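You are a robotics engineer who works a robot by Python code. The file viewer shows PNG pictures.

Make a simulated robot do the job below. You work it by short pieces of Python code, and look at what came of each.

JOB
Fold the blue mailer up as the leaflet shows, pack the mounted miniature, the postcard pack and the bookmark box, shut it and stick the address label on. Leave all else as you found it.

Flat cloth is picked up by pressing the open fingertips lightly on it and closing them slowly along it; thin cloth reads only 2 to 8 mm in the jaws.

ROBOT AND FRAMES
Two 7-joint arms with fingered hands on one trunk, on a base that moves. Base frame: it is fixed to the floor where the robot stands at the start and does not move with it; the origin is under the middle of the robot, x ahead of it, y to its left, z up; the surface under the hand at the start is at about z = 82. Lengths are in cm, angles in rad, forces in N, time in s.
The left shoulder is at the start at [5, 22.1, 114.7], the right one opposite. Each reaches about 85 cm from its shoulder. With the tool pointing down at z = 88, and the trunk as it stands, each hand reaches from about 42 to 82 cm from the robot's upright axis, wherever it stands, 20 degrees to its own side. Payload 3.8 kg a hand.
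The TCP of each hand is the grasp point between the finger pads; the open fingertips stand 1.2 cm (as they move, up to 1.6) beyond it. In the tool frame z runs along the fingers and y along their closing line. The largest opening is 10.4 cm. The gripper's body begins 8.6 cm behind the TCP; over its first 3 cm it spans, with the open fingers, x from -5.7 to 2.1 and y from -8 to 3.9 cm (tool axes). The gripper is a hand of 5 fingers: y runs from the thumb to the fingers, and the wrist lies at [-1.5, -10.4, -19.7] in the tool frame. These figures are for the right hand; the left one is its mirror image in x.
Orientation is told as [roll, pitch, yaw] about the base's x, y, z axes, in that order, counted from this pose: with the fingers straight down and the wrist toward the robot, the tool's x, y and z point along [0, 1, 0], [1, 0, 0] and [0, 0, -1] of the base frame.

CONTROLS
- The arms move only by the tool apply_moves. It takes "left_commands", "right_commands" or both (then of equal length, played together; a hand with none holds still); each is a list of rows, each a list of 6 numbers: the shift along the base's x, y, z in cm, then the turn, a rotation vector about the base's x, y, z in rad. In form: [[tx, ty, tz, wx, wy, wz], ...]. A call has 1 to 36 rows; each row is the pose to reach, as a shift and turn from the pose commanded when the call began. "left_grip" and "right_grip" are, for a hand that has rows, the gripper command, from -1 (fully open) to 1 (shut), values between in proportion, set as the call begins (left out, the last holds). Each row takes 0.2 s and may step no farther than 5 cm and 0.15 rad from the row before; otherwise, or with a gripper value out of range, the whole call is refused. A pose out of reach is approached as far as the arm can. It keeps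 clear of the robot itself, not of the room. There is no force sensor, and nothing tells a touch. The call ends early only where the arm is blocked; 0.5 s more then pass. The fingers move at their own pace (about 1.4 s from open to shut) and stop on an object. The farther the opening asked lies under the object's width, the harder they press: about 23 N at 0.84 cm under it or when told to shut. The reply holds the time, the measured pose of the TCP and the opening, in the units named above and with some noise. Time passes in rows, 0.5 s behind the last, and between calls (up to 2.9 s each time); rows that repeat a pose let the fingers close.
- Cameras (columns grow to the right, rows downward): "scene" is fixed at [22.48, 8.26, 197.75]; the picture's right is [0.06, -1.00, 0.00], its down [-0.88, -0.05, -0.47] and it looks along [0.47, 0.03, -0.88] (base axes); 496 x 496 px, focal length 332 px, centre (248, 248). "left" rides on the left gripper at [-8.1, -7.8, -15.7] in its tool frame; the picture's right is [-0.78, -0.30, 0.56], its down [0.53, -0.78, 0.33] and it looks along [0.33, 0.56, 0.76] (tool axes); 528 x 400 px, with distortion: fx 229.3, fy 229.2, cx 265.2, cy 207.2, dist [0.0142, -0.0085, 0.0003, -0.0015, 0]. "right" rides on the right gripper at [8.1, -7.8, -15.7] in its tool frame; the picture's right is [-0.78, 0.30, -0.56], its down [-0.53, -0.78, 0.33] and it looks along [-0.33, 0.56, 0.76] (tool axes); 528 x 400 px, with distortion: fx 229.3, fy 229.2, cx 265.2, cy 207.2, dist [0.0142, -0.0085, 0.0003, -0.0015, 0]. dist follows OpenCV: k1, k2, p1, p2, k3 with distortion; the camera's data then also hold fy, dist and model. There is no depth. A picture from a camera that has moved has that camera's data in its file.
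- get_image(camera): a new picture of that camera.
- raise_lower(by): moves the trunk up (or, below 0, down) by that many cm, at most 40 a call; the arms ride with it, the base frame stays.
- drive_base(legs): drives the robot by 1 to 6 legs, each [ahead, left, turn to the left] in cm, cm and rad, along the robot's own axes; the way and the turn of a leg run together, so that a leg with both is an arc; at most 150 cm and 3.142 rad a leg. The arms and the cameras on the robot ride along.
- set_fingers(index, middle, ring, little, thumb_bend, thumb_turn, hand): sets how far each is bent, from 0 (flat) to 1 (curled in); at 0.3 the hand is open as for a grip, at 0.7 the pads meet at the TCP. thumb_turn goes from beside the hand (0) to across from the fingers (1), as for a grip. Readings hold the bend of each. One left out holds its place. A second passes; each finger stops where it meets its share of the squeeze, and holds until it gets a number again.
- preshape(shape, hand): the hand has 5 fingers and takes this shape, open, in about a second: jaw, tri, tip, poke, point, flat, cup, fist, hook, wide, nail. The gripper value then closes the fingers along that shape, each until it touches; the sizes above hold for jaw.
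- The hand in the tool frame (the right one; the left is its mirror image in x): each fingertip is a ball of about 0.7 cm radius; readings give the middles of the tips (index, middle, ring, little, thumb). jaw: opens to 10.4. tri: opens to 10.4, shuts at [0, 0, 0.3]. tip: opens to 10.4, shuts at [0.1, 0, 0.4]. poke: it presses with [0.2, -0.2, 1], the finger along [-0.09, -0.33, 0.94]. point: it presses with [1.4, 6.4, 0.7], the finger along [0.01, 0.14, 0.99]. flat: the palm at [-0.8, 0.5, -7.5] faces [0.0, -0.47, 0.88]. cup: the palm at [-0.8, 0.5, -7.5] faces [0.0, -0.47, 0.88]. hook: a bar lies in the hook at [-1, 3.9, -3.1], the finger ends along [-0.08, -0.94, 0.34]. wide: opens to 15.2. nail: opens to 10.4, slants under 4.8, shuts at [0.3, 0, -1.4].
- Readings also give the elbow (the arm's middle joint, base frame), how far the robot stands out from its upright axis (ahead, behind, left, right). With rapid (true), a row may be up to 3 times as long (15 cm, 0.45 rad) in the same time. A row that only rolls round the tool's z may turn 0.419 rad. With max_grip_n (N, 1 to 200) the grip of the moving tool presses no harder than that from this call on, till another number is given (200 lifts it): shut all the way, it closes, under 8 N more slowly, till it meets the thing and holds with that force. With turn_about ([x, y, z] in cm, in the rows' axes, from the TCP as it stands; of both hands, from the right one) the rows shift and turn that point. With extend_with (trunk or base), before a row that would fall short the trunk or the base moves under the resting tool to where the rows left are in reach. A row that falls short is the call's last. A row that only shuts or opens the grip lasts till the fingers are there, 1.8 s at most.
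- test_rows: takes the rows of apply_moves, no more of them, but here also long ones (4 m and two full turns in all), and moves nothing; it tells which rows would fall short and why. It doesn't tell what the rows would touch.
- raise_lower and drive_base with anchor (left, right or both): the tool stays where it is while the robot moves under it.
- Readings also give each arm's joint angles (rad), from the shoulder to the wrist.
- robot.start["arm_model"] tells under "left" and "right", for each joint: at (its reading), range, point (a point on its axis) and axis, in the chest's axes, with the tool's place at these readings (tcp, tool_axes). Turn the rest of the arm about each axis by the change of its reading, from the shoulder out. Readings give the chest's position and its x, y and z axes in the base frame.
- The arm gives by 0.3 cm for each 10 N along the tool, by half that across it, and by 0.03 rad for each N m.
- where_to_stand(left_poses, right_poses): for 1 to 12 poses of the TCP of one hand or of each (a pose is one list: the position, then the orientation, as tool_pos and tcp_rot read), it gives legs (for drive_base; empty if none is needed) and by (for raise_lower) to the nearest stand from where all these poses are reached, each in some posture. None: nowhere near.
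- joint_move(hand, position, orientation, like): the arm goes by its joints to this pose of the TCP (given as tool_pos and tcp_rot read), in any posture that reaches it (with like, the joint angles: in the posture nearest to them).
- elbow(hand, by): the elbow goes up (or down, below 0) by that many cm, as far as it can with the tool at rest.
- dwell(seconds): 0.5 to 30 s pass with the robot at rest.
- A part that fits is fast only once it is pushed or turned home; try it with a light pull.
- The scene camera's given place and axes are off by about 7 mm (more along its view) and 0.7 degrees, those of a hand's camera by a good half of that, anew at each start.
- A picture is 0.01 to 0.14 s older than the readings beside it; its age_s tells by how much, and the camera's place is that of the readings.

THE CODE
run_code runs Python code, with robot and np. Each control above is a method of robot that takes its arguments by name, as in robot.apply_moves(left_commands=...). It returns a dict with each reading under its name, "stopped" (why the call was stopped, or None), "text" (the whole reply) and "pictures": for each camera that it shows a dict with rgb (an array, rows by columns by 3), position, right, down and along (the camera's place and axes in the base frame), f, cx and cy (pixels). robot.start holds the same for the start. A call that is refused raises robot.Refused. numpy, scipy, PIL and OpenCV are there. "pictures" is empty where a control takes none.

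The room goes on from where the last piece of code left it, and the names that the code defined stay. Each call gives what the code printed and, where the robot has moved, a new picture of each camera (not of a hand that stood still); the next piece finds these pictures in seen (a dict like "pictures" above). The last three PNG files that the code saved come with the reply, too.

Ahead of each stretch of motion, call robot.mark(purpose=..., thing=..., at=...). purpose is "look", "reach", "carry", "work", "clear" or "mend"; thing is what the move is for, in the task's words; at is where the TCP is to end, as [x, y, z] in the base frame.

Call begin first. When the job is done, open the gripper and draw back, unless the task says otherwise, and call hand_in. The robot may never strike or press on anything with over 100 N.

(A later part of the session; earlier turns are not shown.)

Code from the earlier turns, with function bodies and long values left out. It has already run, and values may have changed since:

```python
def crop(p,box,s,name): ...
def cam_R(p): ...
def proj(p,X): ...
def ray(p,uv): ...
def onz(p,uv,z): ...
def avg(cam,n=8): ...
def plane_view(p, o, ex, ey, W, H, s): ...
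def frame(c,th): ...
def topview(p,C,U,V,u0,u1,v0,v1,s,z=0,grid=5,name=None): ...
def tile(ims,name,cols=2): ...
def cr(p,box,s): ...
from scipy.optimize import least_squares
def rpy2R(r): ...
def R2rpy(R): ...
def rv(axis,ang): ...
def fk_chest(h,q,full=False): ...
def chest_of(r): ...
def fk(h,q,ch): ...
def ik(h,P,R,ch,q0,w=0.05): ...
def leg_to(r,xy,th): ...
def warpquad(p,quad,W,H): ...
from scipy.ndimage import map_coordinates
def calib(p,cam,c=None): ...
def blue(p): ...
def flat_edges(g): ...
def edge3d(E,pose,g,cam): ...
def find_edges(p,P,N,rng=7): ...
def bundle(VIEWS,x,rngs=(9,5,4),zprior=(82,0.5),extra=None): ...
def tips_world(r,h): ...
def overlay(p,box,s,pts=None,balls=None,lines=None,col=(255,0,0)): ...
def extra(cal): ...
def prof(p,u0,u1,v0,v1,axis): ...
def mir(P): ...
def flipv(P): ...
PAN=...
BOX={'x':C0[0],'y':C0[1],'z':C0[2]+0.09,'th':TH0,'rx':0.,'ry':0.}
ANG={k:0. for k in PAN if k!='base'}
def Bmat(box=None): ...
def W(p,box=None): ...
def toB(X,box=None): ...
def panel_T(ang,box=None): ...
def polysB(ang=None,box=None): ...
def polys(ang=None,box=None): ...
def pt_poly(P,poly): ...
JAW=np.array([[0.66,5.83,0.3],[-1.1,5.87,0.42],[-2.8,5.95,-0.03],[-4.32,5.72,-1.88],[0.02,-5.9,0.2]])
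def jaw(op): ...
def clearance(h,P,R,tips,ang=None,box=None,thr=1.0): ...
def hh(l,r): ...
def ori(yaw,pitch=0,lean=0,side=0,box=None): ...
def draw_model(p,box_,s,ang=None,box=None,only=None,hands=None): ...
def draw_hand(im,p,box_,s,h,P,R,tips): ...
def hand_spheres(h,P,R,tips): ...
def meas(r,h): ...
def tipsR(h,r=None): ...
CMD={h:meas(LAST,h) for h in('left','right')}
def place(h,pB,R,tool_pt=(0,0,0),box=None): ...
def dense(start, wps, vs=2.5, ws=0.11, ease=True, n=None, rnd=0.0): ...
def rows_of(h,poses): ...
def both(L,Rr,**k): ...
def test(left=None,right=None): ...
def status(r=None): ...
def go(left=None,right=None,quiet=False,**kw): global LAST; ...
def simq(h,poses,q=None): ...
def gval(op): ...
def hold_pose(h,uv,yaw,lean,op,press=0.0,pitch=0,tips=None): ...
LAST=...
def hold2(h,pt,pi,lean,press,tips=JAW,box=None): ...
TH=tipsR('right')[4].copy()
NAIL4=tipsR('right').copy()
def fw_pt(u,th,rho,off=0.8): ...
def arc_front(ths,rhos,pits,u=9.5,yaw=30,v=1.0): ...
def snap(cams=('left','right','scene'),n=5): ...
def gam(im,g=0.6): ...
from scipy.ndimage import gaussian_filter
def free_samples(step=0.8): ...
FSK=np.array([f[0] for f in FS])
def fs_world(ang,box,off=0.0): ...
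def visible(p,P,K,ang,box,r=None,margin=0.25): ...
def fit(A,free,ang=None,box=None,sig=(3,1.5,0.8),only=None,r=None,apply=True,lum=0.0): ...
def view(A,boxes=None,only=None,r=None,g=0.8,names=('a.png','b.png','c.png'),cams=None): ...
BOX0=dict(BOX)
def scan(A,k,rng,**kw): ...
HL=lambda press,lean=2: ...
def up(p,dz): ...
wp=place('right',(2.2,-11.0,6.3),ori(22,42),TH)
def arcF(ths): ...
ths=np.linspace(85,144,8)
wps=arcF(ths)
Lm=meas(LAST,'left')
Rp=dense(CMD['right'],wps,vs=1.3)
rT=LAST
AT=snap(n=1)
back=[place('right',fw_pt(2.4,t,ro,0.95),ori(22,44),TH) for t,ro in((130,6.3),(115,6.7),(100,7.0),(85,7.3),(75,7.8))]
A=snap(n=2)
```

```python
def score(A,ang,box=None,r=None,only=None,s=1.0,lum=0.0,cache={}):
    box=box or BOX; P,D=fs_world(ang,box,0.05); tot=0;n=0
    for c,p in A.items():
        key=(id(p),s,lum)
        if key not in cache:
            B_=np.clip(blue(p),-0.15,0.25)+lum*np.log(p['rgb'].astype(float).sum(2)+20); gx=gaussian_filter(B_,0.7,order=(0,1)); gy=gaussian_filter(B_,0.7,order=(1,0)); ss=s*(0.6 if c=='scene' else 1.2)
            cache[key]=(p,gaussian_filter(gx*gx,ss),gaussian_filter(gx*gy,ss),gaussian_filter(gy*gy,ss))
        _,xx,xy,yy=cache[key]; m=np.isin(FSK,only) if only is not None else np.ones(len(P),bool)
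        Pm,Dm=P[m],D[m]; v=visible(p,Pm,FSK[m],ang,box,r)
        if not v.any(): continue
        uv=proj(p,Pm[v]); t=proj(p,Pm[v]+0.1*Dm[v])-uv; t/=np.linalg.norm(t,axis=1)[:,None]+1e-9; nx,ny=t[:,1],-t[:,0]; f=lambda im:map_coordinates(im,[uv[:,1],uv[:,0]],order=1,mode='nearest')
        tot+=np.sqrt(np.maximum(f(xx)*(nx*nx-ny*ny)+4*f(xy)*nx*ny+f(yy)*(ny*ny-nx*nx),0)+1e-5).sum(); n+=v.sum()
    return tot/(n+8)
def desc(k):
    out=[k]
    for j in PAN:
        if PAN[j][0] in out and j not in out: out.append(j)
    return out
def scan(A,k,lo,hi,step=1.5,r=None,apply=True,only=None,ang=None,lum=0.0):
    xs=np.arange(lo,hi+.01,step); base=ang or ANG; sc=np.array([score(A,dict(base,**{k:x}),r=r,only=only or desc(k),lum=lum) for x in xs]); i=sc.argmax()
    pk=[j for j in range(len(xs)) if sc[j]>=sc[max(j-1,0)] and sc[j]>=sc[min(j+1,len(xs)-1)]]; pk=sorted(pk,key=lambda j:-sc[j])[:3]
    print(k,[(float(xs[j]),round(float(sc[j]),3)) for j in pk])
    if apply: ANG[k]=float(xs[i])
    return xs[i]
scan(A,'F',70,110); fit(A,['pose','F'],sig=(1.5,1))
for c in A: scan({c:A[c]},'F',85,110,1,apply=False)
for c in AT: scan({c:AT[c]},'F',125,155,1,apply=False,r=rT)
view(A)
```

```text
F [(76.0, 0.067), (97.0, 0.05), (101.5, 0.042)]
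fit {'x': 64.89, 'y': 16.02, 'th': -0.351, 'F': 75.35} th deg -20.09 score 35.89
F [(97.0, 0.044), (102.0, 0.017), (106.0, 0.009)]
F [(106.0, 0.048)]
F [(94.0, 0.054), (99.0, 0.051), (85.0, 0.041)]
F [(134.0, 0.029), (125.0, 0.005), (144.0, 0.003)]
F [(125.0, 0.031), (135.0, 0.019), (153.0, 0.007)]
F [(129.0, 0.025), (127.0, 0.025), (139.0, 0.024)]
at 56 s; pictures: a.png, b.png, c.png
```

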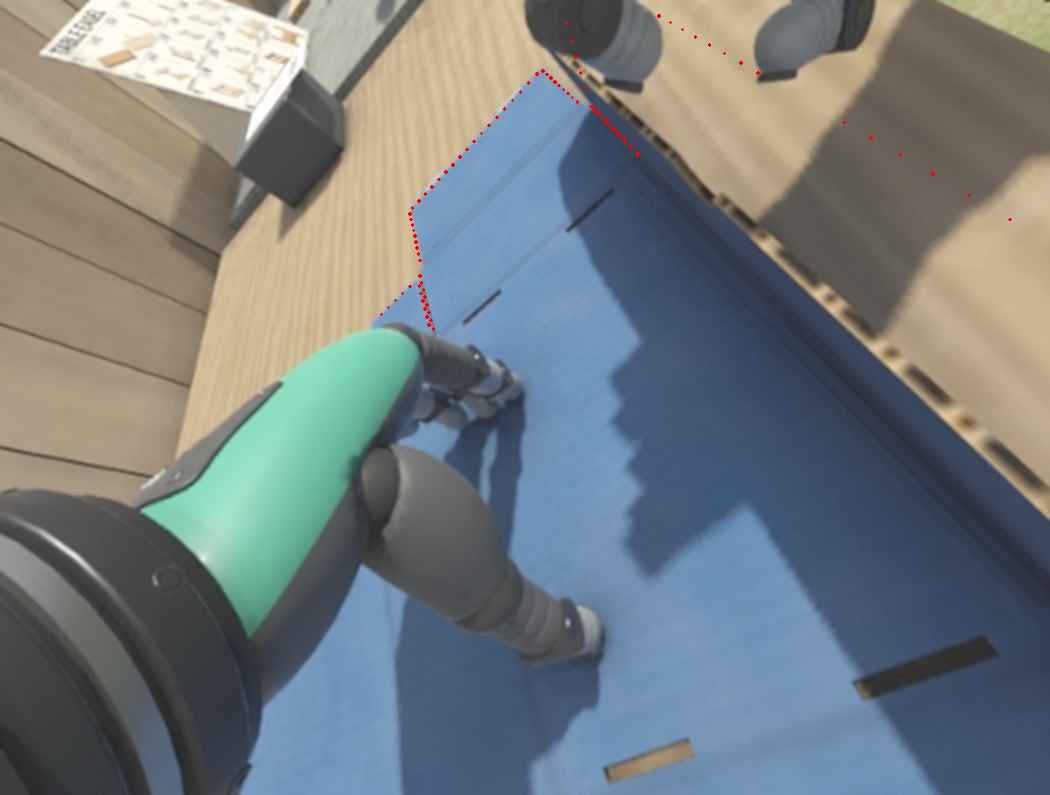

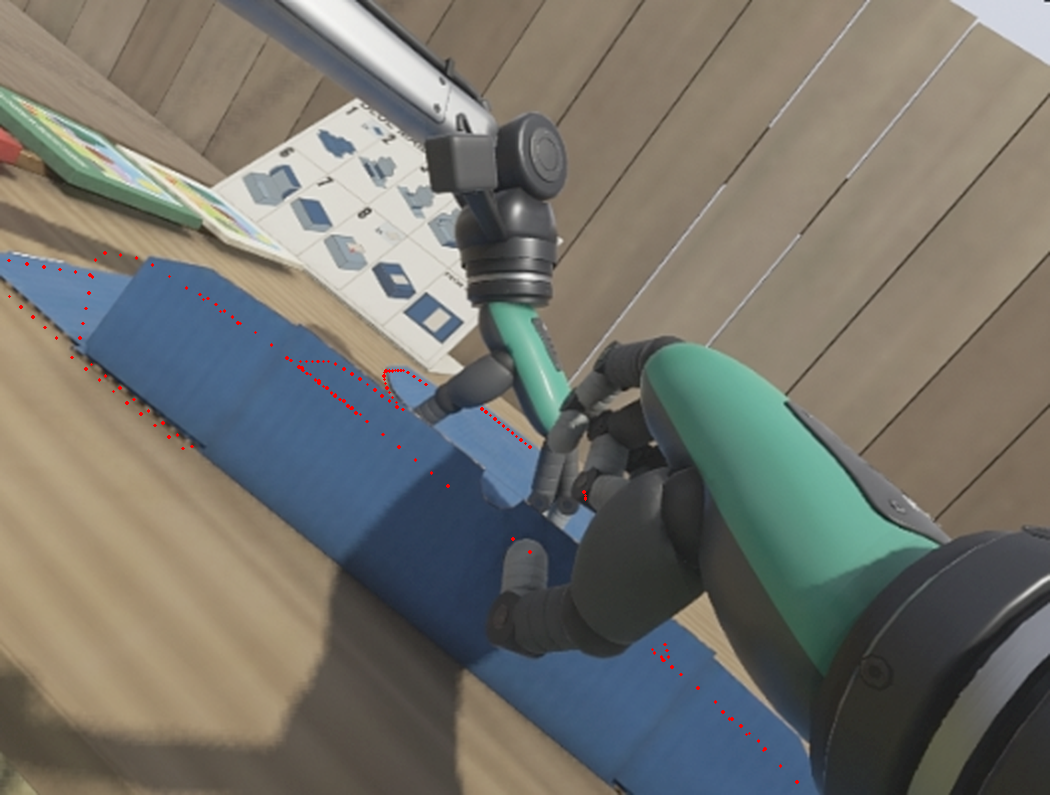

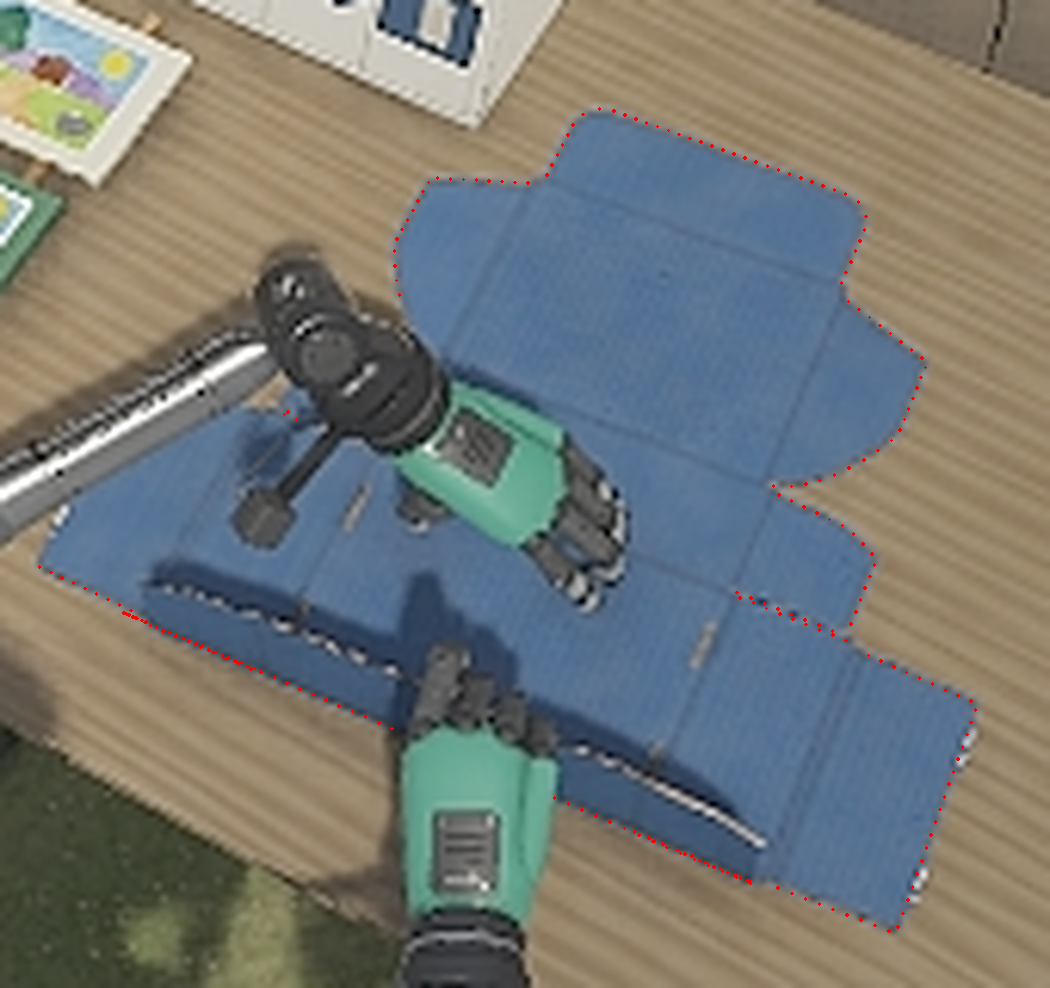

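```python
FS=free_samples()
for su in(1,-1):
    for sv in(1,-1):
        for uu in(11.17,11.7):
            for vv in np.linspace(2.8,5.4,6): FS.append(('base',np.array([su*uu,sv*vv]),np.array([0,1.])))
        for vv in(2.5,5.68):
            for uu in (11.3,11.43,11.56): FS.append(('base',np.array([su*uu,sv*vv]),np.array([1.,0])))
FSK=np.array([f[0] for f in FS]); FSP=np.array([np.r_[f[1],0] for f in FS]); FST=np.array([np.r_[f[2],0] for f in FS])
def pan_pt(k,uv,ang=None,box=None,off=0.0):
    T=panel_T(ang or ANG,box); return W(T[k][0]@np.r_[uv,off]+T[k][1],box)
def solve(obs,free,apply=True,ang=None,box=None):
    # obs: (picture, panel, flat point or (a,b) segment, pixel[,off])
    ang=dict(ang or ANG); box=dict(box or BOX); names=[]
    for f_ in free: names+=['x','y','th'] if f_=='pose' else [f_]
    def setx(x):
        a,b=dict(ang),dict(box)
        for n_,v in zip(names,x): (b if n_ in b else a)[n_]=v
        return a,b
    def f(x):
        a,b=setx(x); res=[]
        for o in obs:
            p,k,g_,px=o[:4]; off=o[4] if len(o)>4 else 0; g_=np.array(g_,float); px=np.array(px,float)
            if g_.ndim==1: res+=list(proj(p,pan_pt(k,g_,a,b,off))[0]-px)
            else:
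                X=[pan_pt(k,e,a,b,off)-p['position'] for e in g_]; n=np.cross(X[0],X[1]); res.append(p['f']*(n@ray(p,px)[0])/np.linalg.norm(n))
        return np.array(res)
    s=least_squares(f,[box[n_] if n_ in box else ang[n_] for n_ in names],x_scale='jac'); a,b=setx(s.x)
    print('solve',{n_:round(float(v),3) for n_,v in zip(names,s.x)},'res',s.fun.round(1))
    if apply: ANG.update(a); BOX.update(b)
    return a,b
ANG['F']=98
flat=['base','Or','Ir','Ol','Il','EBr','EBl','Wr','Wl','T']
for c in A: fit({c:A[c]},['pose'],sig=(3,1.5,0.8),only=flat,apply=False)
_,bl=fit({'left':A['left']},['pose'],sig=(3,1.5,0.8),only=flat,apply=False)
k=528/1050; FE=((-11,-15.27),(11,-15.27))
solve([(A['left'],'F',FE,(800*k-.5,268*k-.5))],['F'],apply=False,box=bl)
solve([(A['left'],'F',FE,(800*k-.5,268*k-.5))],['F'],apply=False)
solve([(A['right'],'EFl',(-19.1,-13.5),(152*k-.5,258*k-.5),-0.1),(A['right'],'EFl',(-16.9,-14.7),(214*k-.5,269*k-.5),-0.1),(A['right'],'F',(-11.75,-15.27),(298*k-.5,325*k-.5),-0.1)],['F','EFl'],apply=False)
solve([(AT['left'],'F',FE,(342,248))],['F'],apply=False,box=bl,ang=dict(ANG,F=135))
fit(A,['pose'],sig=(1.5,0.8),only=flat); view(A)
```

```text
fit {'x': 64.67, 'y': 16.0, 'th': -0.348} th deg -19.93 score 6.86
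fit {'x': 65.7, 'y': 16.44, 'th': -0.352} th deg -20.18 score 4.62
fit {'x': 64.84, 'y': 15.92, 'th': -0.345} th deg -19.77 score 24.11
fit {'x': 64.67, 'y': 16.0, 'th': -0.348} th deg -19.93 score 6.86
solve {'F': 97.207} res [-0.]
solve {'F': 95.669} res [-0.]
solve {'F': 100.748, 'EFl': -0.116} res [ 0.9  2.3 -3.8  1.2  0.9  2.4]
solve {'F': 135.962} res [-0.]
fit {'x': 64.75, 'y': 15.98, 'th': -0.346} th deg -19.8 score 32.4
at 56 s; pictures: a.png, b.png, c.png
```

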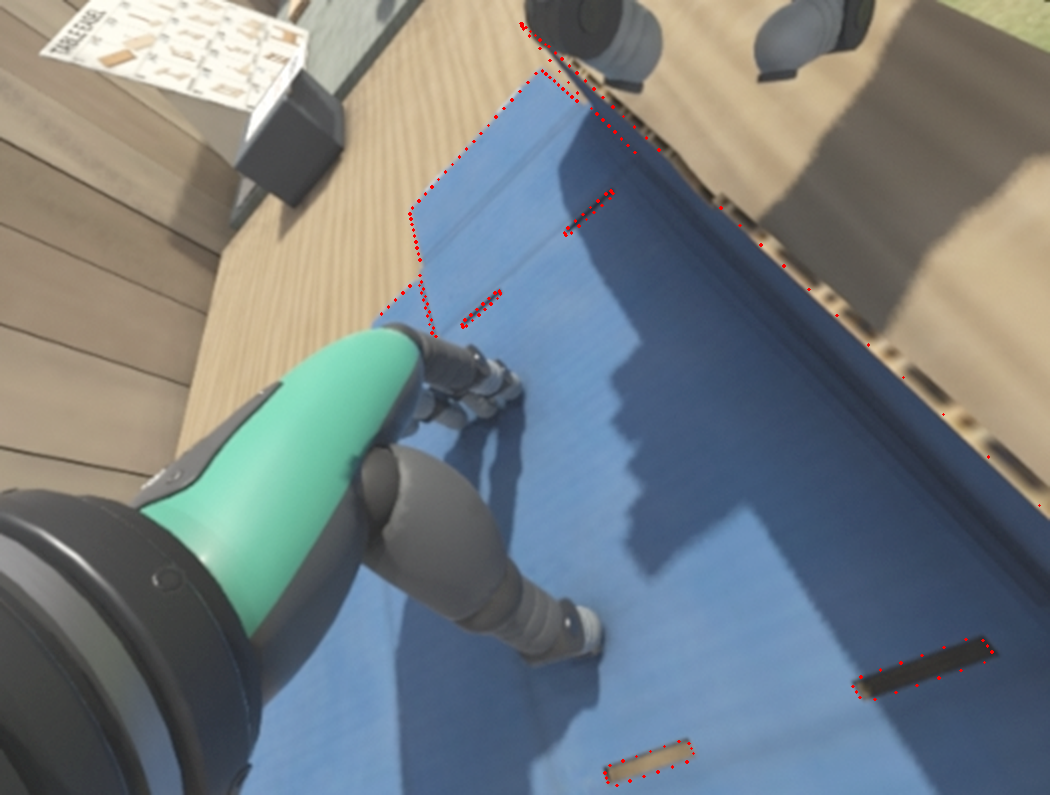

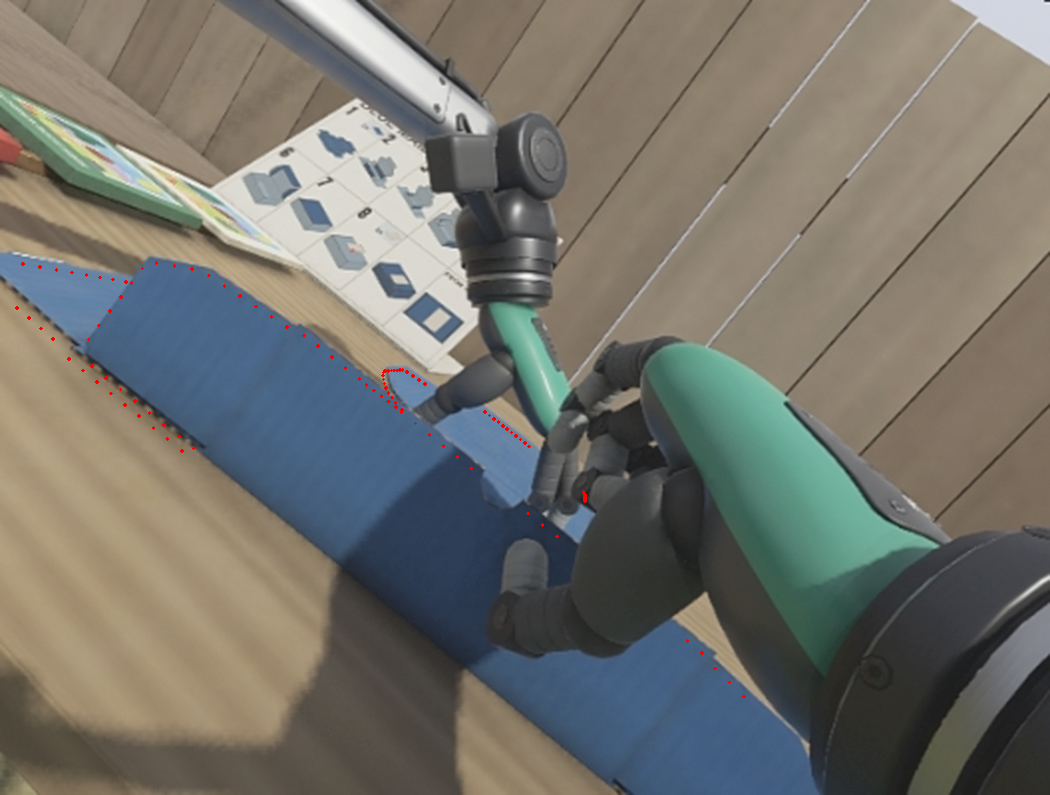

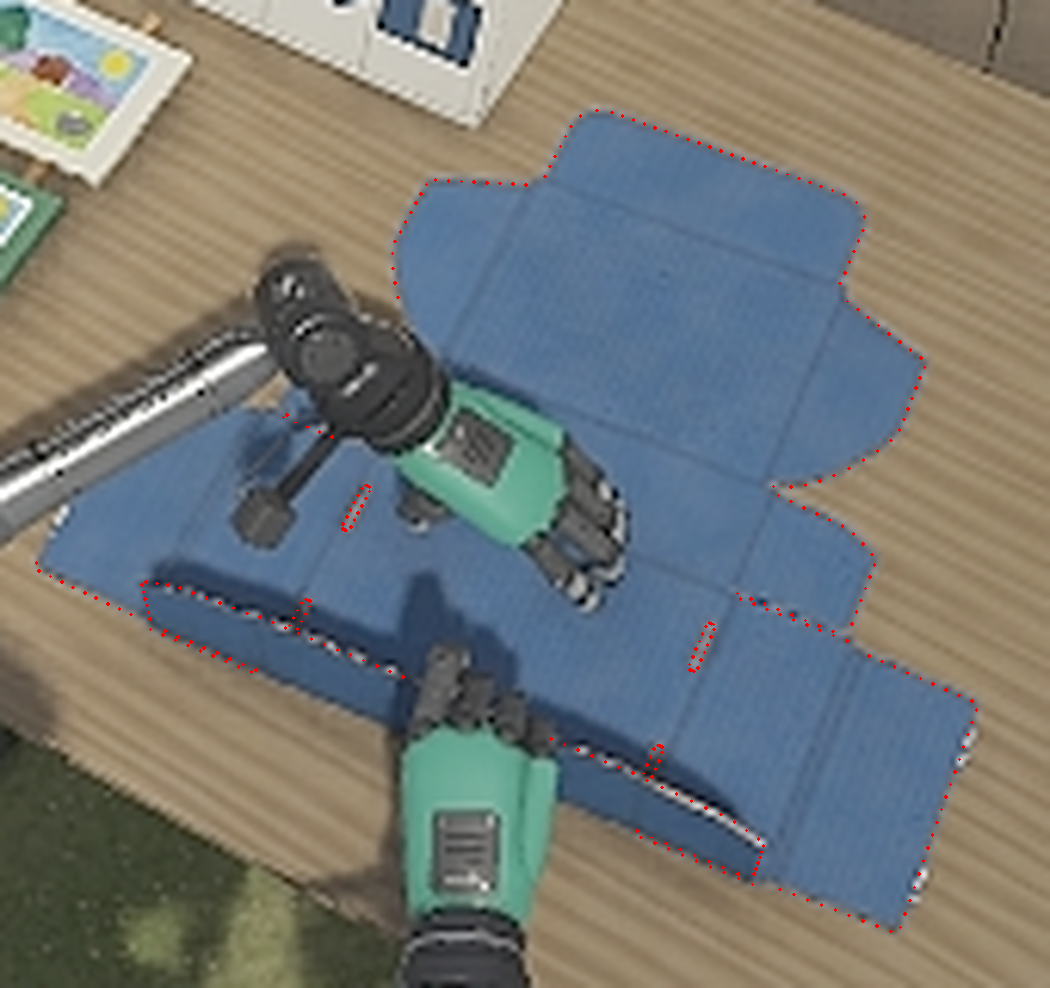

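```python
ANG['F']=97; IX=NAIL4[0]
def inF(t,ro,pit=12,off=0.8): return place('right',fw_pt(2.8,t,ro,-off),ori(22,pit),IX)
wps=[inF(100,9.0,26),inF(101,6.8,14)]+[inF(t,6.7) for t in (90,78,66,56,46)]
for t,w in zip((97,97,90,78,66,56,46),wps): print(t,clearance('right',*w,NAIL4,dict(ANG,F=t),thr=0.6),hh((*meas(LAST,'left'),tipsR('left')),(*w,NAIL4)))
Rp=dense(CMD['right'],wps,vs=1.4); test(right=Rp)
```

```text
97 {} (6.2, 'index', 'middle')
97 {('F', 'index'): 0.49, ('F', 'middle'): 0.5} (5.2, 'index', 'index')
90 {('F', 'index'): 0.02} (6.3, 'index', 'index')
78 {('F', 'index'): 0.02} (7.7, 'index', 'index')
66 {('F', 'index'): 0.02} (9.1, 'index', 'index')
56 {('F', 'index'): 0.02} (10.1, 'index', 'index')
46 {('F', 'index'): 0.02} (11.1, 'index', 'index')
TEST every row is in reach
right fingertips at the last pose, as now bent (base frame): [[52.7, 17.3, 87.3], [49.0, 16.1, 89.9], [48.6, 14.4, 90.6], [48.4, 13.3, 91.2], [47.3, 17.1, 86.2]]
at 58 s; pictures: scene
```

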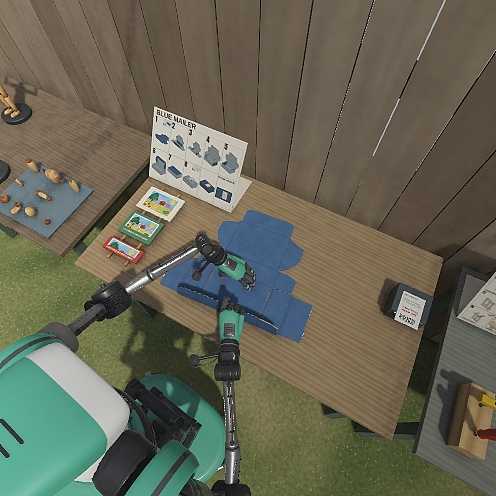

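```python
robot.mark(purpose='mend',thing='front wall of the blue mailer, bent too far',at=[float(v) for v in Rp[-1][0]])
r=go(right=Rp,quiet=True); rT=LAST; AT=snap(n=1)
r=go(right=dense(CMD['right'],[inF(62,6.8),inF(78,7.0),inF(92,7.6),inF(96,10.5)],vs=1.7))
A=snap(n=2); _,bl=fit({'left':A['left']},['pose'],sig=(2,0.8),only=flat,apply=False)
scan({'left':A['left']},'F',75,102,1); fit({'left':A['left']},['F'],box=bl,sig=(2,1),apply=False)
scan({'left':AT['left']},'F',38,62,1,r=rT,apply=False); scan({'right':AT['right']},'F',38,62,1,r=rT,apply=False); scan({'right':A['right']},'F',80,102,1,apply=False)
view(A,cams=['left','right']); tile([AT['left']['rgb'],AT['right']['rgb']],'c.png')
```

```text
NOTE ["right joints allow a turn about the tool's z of: [1.745, -3.665]"]
NOTE ["right joints allow a turn about the tool's z of: [1.571, -3.491]"]
left tcpB [-1.65  4.33  1.22] err [0.13 0.07 0.82] [ 0.012 -0.012  0.   ] w 9.2 jaw q [1.114, 0.188, -0.714, 0.979, 1.196, -1.293, -0.984] elb [-31. -22.  18.]
   tipsB [[4.13, 3.61, 1.04], [4.27, 5.35, 0.95], [4.41, 7.02, 1.53], [4.07, 8.45, 3.39], [-7.37, 4.4, 1.0]]
   tips [[-0.63, 5.79, 0.27], [1.11, 5.89, 0.45], [2.81, 6.02, -0.05], [4.32, 5.69, -1.85], [-0.03, -5.72, 0.09]] [0.3, 0.3, 0.3, 0.3, 0.38, 0.97]
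right tcpB [ 3.85 -7.87  8.41] err [-0.03  0.08  0.03] [ 0.001 -0.001 -0.002] w 4.0 nail q [0.609, 0.511, -0.55, 2.086, 0.59, -1.283, 0.227] elb [ 26. -45.  11.]
   tipsB [[2.84, -5.86, 10.3], [5.14, -8.82, 12.92], [6.77, -8.67, 13.61], [7.93, -8.49, 14.26], [4.86, -10.74, 9.27]]
   tips [[0.19, 2.59, -1.38], [-0.84, -0.39, -4.7], [-2.41, -0.7, -5.47], [-3.55, -0.83, -6.16], [0.14, -2.79, -1.48]] [0.64, 0.93, 0.95, 0.96, 0.43, 1.0]
t 63.0 stopped None chest [16.08, 45.97, 115.21]
fit {'x': 64.66, 'y': 16.05, 'th': -0.351} th deg -20.1 score 6.19
F [(80.0, 0.005), (102.0, 0.004), (75.0, 0.004)]
fit {'F': 73.91} th deg -20.1 score 7.22
F [(38.0, 0.022), (49.0, 0.019), (62.0, 0.005)]
F [(44.0, 0.062), (62.0, 0.018)]
F [(80.0, 0.015)]
at 64 s; pictures: scene, right, a.png, b.png, c.png
```

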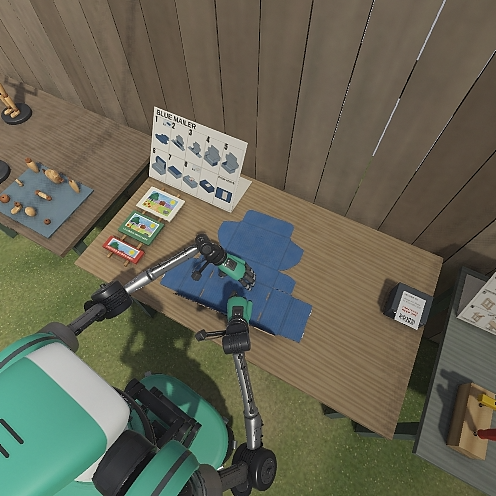

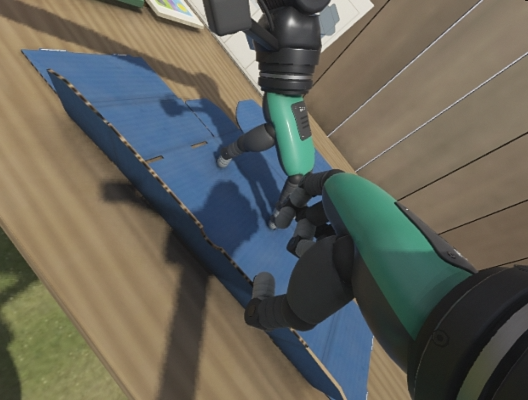

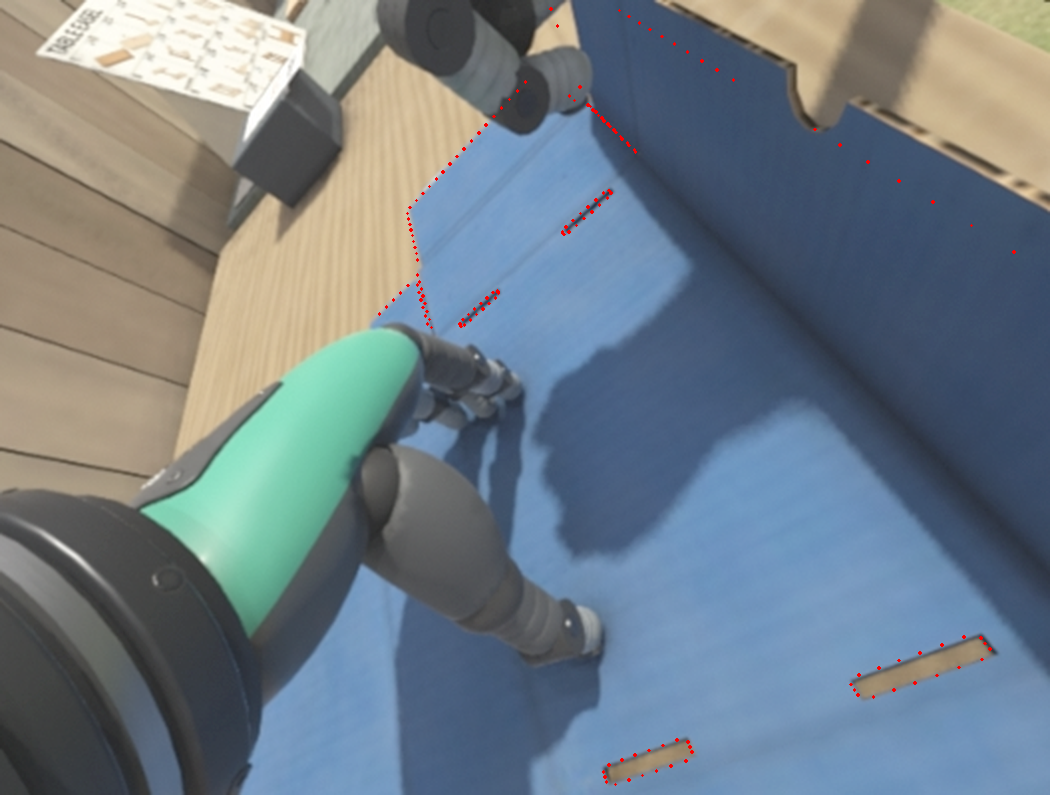

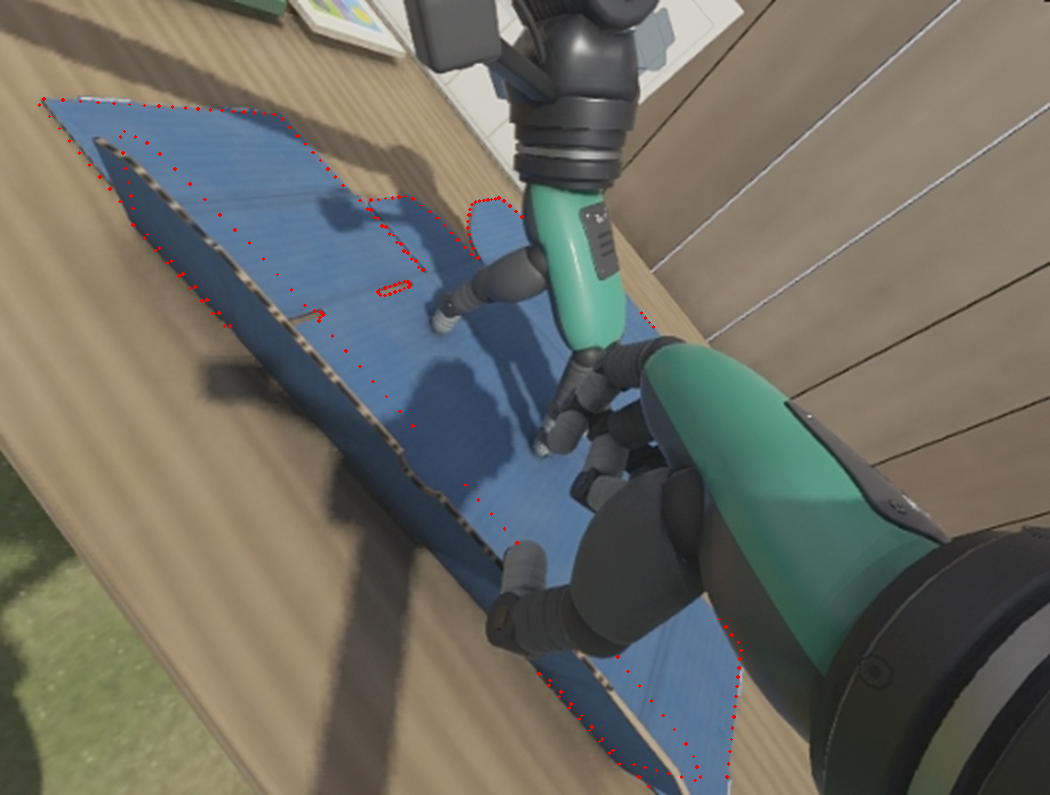

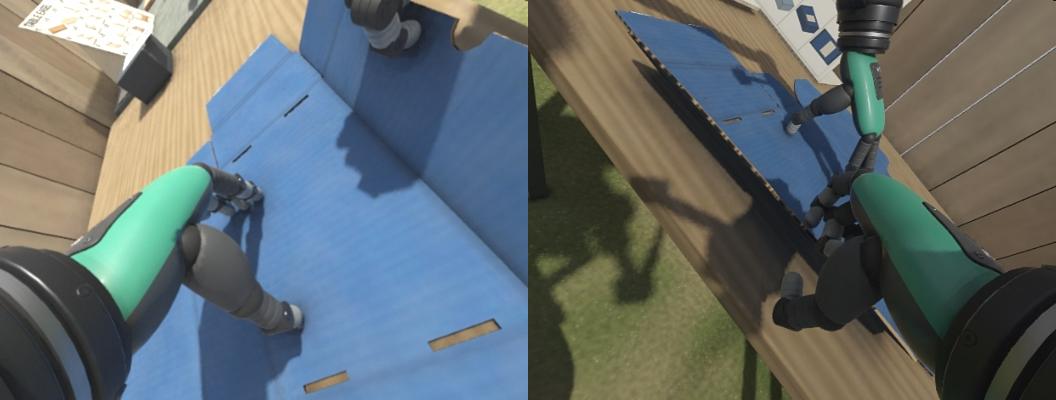

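```python
ANG['F']=73
wps=[place('right',(3.4,-12.0,7.0),ori(22,32),TH),place('right',fw_pt(2.4,70,6.7,1.0),ori(22,42),TH)]+arcF(np.linspace(85,133.5,6))
for w in wps[:2]: print(clearance('right',*w,NAIL4,thr=0.6))
Rp=dense(CMD['right'],wps,vs=1.4)
robot.mark(purpose='work',thing='front wall of the blue mailer',at=[float(v) for v in Rp[-1][0]])
r=go(right=Rp,quiet=True); rT=LAST; AT=snap(('left',),n=1)
back=[place('right',fw_pt(2.4,t,ro,0.95),ori(22,44),TH) for t,ro in((120,6.4),(105,6.8),(90,7.2),(78,8.0))]
r=go(right=dense(CMD['right'],back,vs=1.6))
A=snap(n=2); _,bl=fit({'left':A['left']},['pose'],sig=(2,0.8),only=flat,apply=False)
scan({'left':A['left']},'F',75,102,1); fit({'left':A['left']},['F'],box=bl,sig=(2,1),apply=False)
scan({'left':AT['left']},'F',115,140,1,r=rT,apply=False)
view(A,cams=['left']); tile([AT['left']['rgb']],'c.png',1)
```

```text
{}
{('F', 'thumb'): 0.57}
NOTE ["right joints allow a turn about the tool's z of: [0.524, -0.524]"]
NOTE ["right joints allow a turn about the tool's z of: [0.524, -0.524]"]
left tcpB [-1.65  4.35  1.24] err [0.14 0.09 0.84] [ 0.013 -0.013  0.004] w 9.21 jaw q [1.112, 0.188, -0.712, 0.981, 1.196, -1.292, -0.983] elb [-31. -22.  18.]
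   tipsB [[4.14, 3.65, 1.07], [4.26, 5.4, 0.98], [4.4, 7.07, 1.56], [4.05, 8.5, 3.42], [-7.36, 4.38, 0.96]]
   tips [[-0.63, 5.79, 0.27], [1.11, 5.89, 0.45], [2.81, 6.02, -0.05], [4.32, 5.69, -1.85], [-0.05, -5.72, 0.14]] [0.3, 0.3, 0.3, 0.3, 0.38, 0.97]
right tcpB [ 1.2  -7.43  8.37] err [-0.12  0.06 -0.03] [-0.001 -0.002  0.001] w 4.0 nail q [0.197, 0.517, -0.48, 2.159, 0.281, -0.513, 0.22] elb [ 25. -55.   7.]
   tipsB [[0.68, -6.66, 11.16], [3.3, -10.4, 11.48], [5.04, -10.51, 11.83], [6.31, -10.61, 12.24], [2.23, -10.28, 7.48]]
   tips [[0.19, 2.59, -1.38], [-0.84, -0.39, -4.7], [-2.41, -0.7, -5.47], [-3.55, -0.83, -6.16], [0.12, -2.79, -1.46]] [0.64, 0.93, 0.95, 0.96, 0.43, 1.0]
t 69.0 stopped None chest [16.11, 45.91, 115.04]
fit {'x': 64.66, 'y': 16.0, 'th': -0.347} th deg -19.87 score 6.93
F [(89.0, 0.031), (102.0, 0.019), (92.0, 0.006)]
fit {'F': 90.03} th deg -19.87 score 8.08
F [(132.0, 0.044), (115.0, 0.01), (122.0, 0.01)]
at 70 s; pictures: scene, right, a.png, c.png
```

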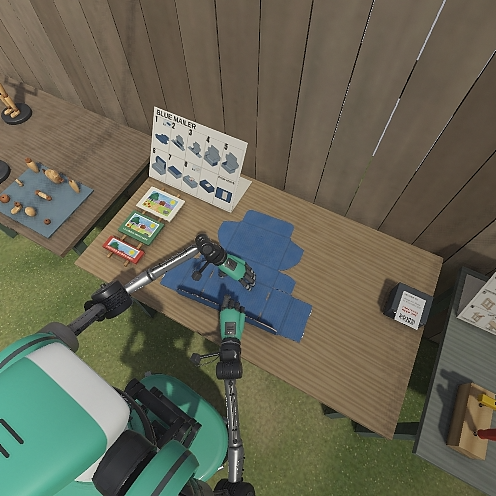

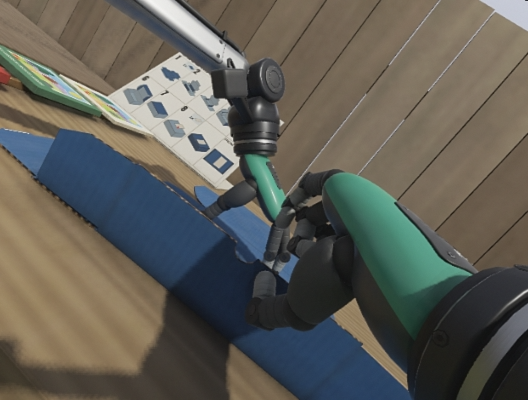

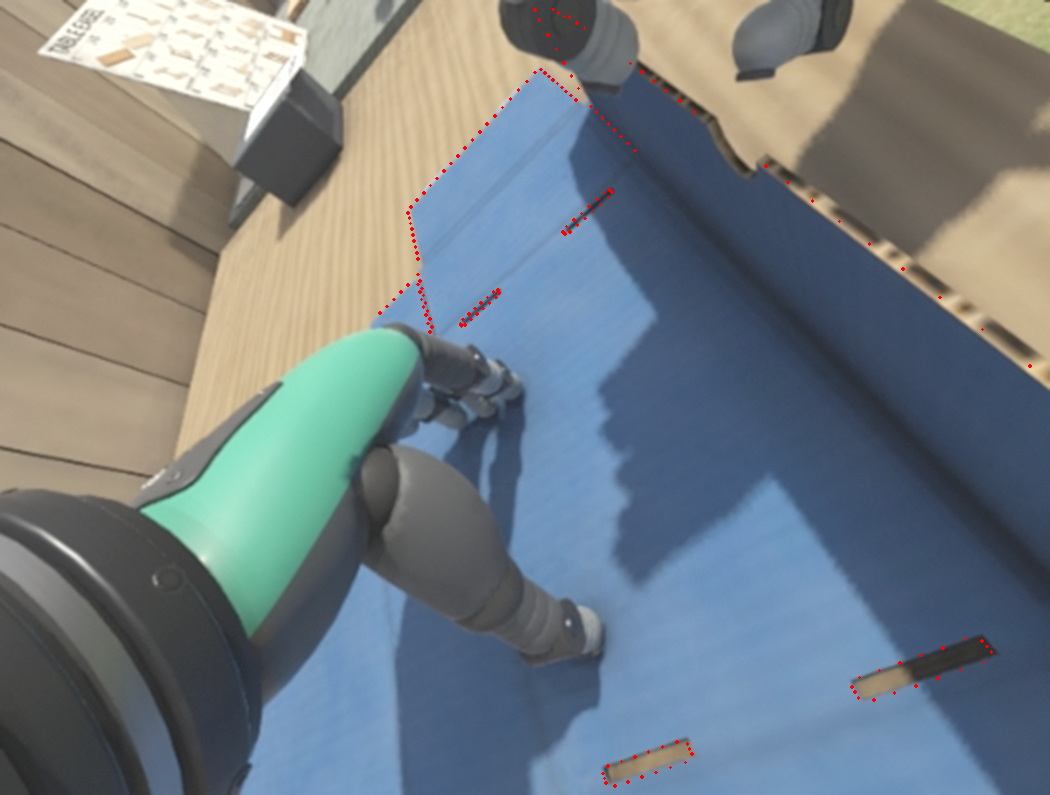

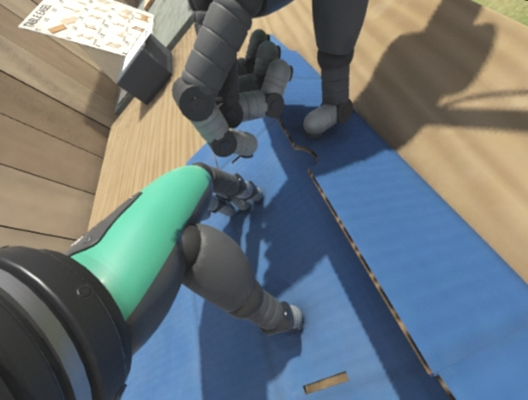

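```python
ANG['F']=89.5; BOX.update(x=64.75,y=15.98,th=np.radians(-19.85))
TE=W([0,-15.4,0],BOX0); THT=np.radians(-24.4); _,UT,VT=frame([0,0,0],THT)
c1=TE+9.4*VT; BOX1=dict(BOX,x=c1[0],y=c1[1],th=THT); print(toB(c1),BOX1)
RP=ori(4,4)
pinch=place('right',(3.2,-7.75,5.0),RP)
Lw=place('left',(-25,7,12),ori(-75,-5,box=BOX1),box=BOX1)
Lp,Rp=both([up(CMD['left'],3)+(1.5,),(W([-10,3,11]),CMD['left'][1]),Lw],[up(pinch,5.5)],vs=3.0)
test(Lp,Rp); print(min(hh((*a,JAW),(*b,NAIL4))[0] for a,b in zip(Lp,Rp)))
robot.mark(purpose='reach',thing='front wall and lid of the blue mailer',at=[float(v) for v in pinch[0]])
r=go(Lp,Rp,quiet=True)
LAST=robot.preshape(shape='jaw',hand='right')
LAST=robot.set_fingers(index=0.0,middle=0.95,ring=0.95,little=0.95,thumb_bend=0.8,thumb_turn=1.0,hand='left')
status()
```

```text
[-2.991 -8.343  0.   ] {'x': np.float64(57.917718875016085), 'y': np.float64(21.625942484406107), 'z': np.float64(81.96361946498386), 'th': np.float64(-0.4258603374866164), 'rx': 0.0, 'ry': 0.0}
TEST every row is in reach
left fingertips at the last pose, as now bent (base frame): [[73.0, 35.9, 93.2], [74.7, 35.6, 93.1], [76.4, 35.1, 93.5], [77.9, 35.0, 95.4], [75.4, 47.1, 94.4]]
right fingertips at the last pose, as now bent (base frame): [[58.9, 15.1, 94.0], [55.4, 14.9, 97.1], [54.7, 13.5, 97.9], [54.2, 12.5, 98.6], [53.6, 16.5, 93.8]]
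6.9
NOTE ["left joints allow a turn about the tool's z of: [2.094, -1.92]", "right joints allow a turn about the tool's z of: [1.047, -3.665]"]
left tcpB [-27.11   0.6   12.09] err [ 0.24 -0.02  0.09] [ 0.004 -0.001  0.003] w 5.1 fingers q [0.92, 0.803, -0.408, 1.574, 1.405, -1.635, -0.756] elb [-49. -27.  20.]
   tipsB [[-19.43, 1.08, 12.04], [-26.12, 1.97, 12.27], [-26.55, 3.56, 12.28], [-26.49, 5.14, 12.97], [-26.04, 0.36, 12.46]]
   tips [[-0.94, 7.62, -0.61], [1.17, 1.21, -0.28], [2.81, 1.08, -0.28], [4.35, 1.37, -0.99], [-0.43, 0.98, -0.46]] [0.17, 0.71, 0.69, 0.65, 0.81, 1.0]
right tcpB [ 3.15 -7.72 10.38] err [-0.05  0.03 -0.12] [0.001 0.002 0.003] w 10.15 jaw q [0.661, 0.234, -0.534, 2.044, 0.26, -1.669, 0.405] elb [ 19. -41.   9.]
   tipsB [[2.14, -2.05, 10.45], [3.87, -1.72, 10.4], [5.51, -1.71, 10.72], [7.12, -1.85, 12.67], [3.59, -13.54, 9.75]]
   tips [[0.59, 5.72, 0.33], [-1.16, 5.92, 0.4], [-2.79, 5.83, 0.06], [-4.38, 5.72, -1.9], [-0.02, -5.87, 0.21]] [0.31, 0.3, 0.3, 0.3, 0.3, 0.97]
t 78.3 stopped None chest [16.25, 45.92, 115.36]
at 78 s; pictures: scene, right, left
```

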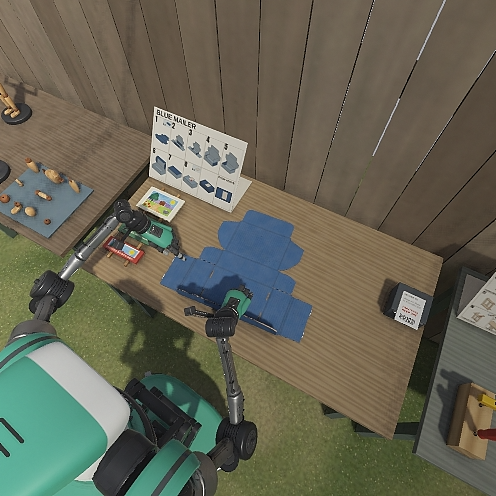

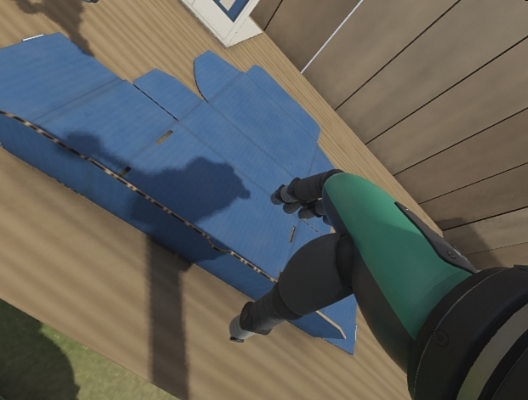

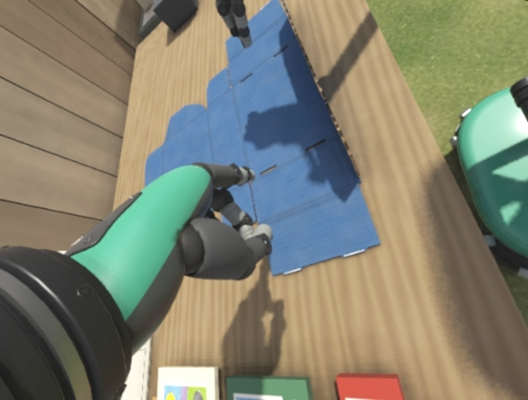

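```python
gi=robot.get_image(camera='left'); print({k:v for k,v in gi.items() if k!='pictures'})
t=robot.test_rows(left_commands=[[0,0,0,0,0,0]]); print({k:v for k,v in t.items() if k!='pictures'})
A=snap(n=3); fit(A,['pose'],sig=(2,0.8),only=flat); fit(A,['F'],sig=(2,0.8)); view(A)
```

```text
{'stopped': None, 'text': 'taken', 'taken': ''}
{'stopped': None, 'text': 'every row is in reach\nleft fingertips at the last pose, as now bent (base frame): [[72.3, 34.1, 94.0], [75.5, 40.2, 94.2], [77.2, 40.0, 94.1], [78.6, 39.4, 94.9], [74.0, 40.5, 94.4]]', 'every row is in reach': '', 'left fingertips at the last pose, as now bent (base frame)': [[72.3, 34.1, 94.0], [75.5, 40.2, 94.2], [77.2, 40.0, 94.1], [78.6, 39.4, 94.9], [74.0, 40.5, 94.4]]}
fit {'x': 64.81, 'y': 15.88, 'th': -0.344} th deg -19.74 score 57.18
fit {'F': 86.94} th deg -19.74 score 68.35
at 78 s; pictures: scene, a.png, b.png, c.png
```

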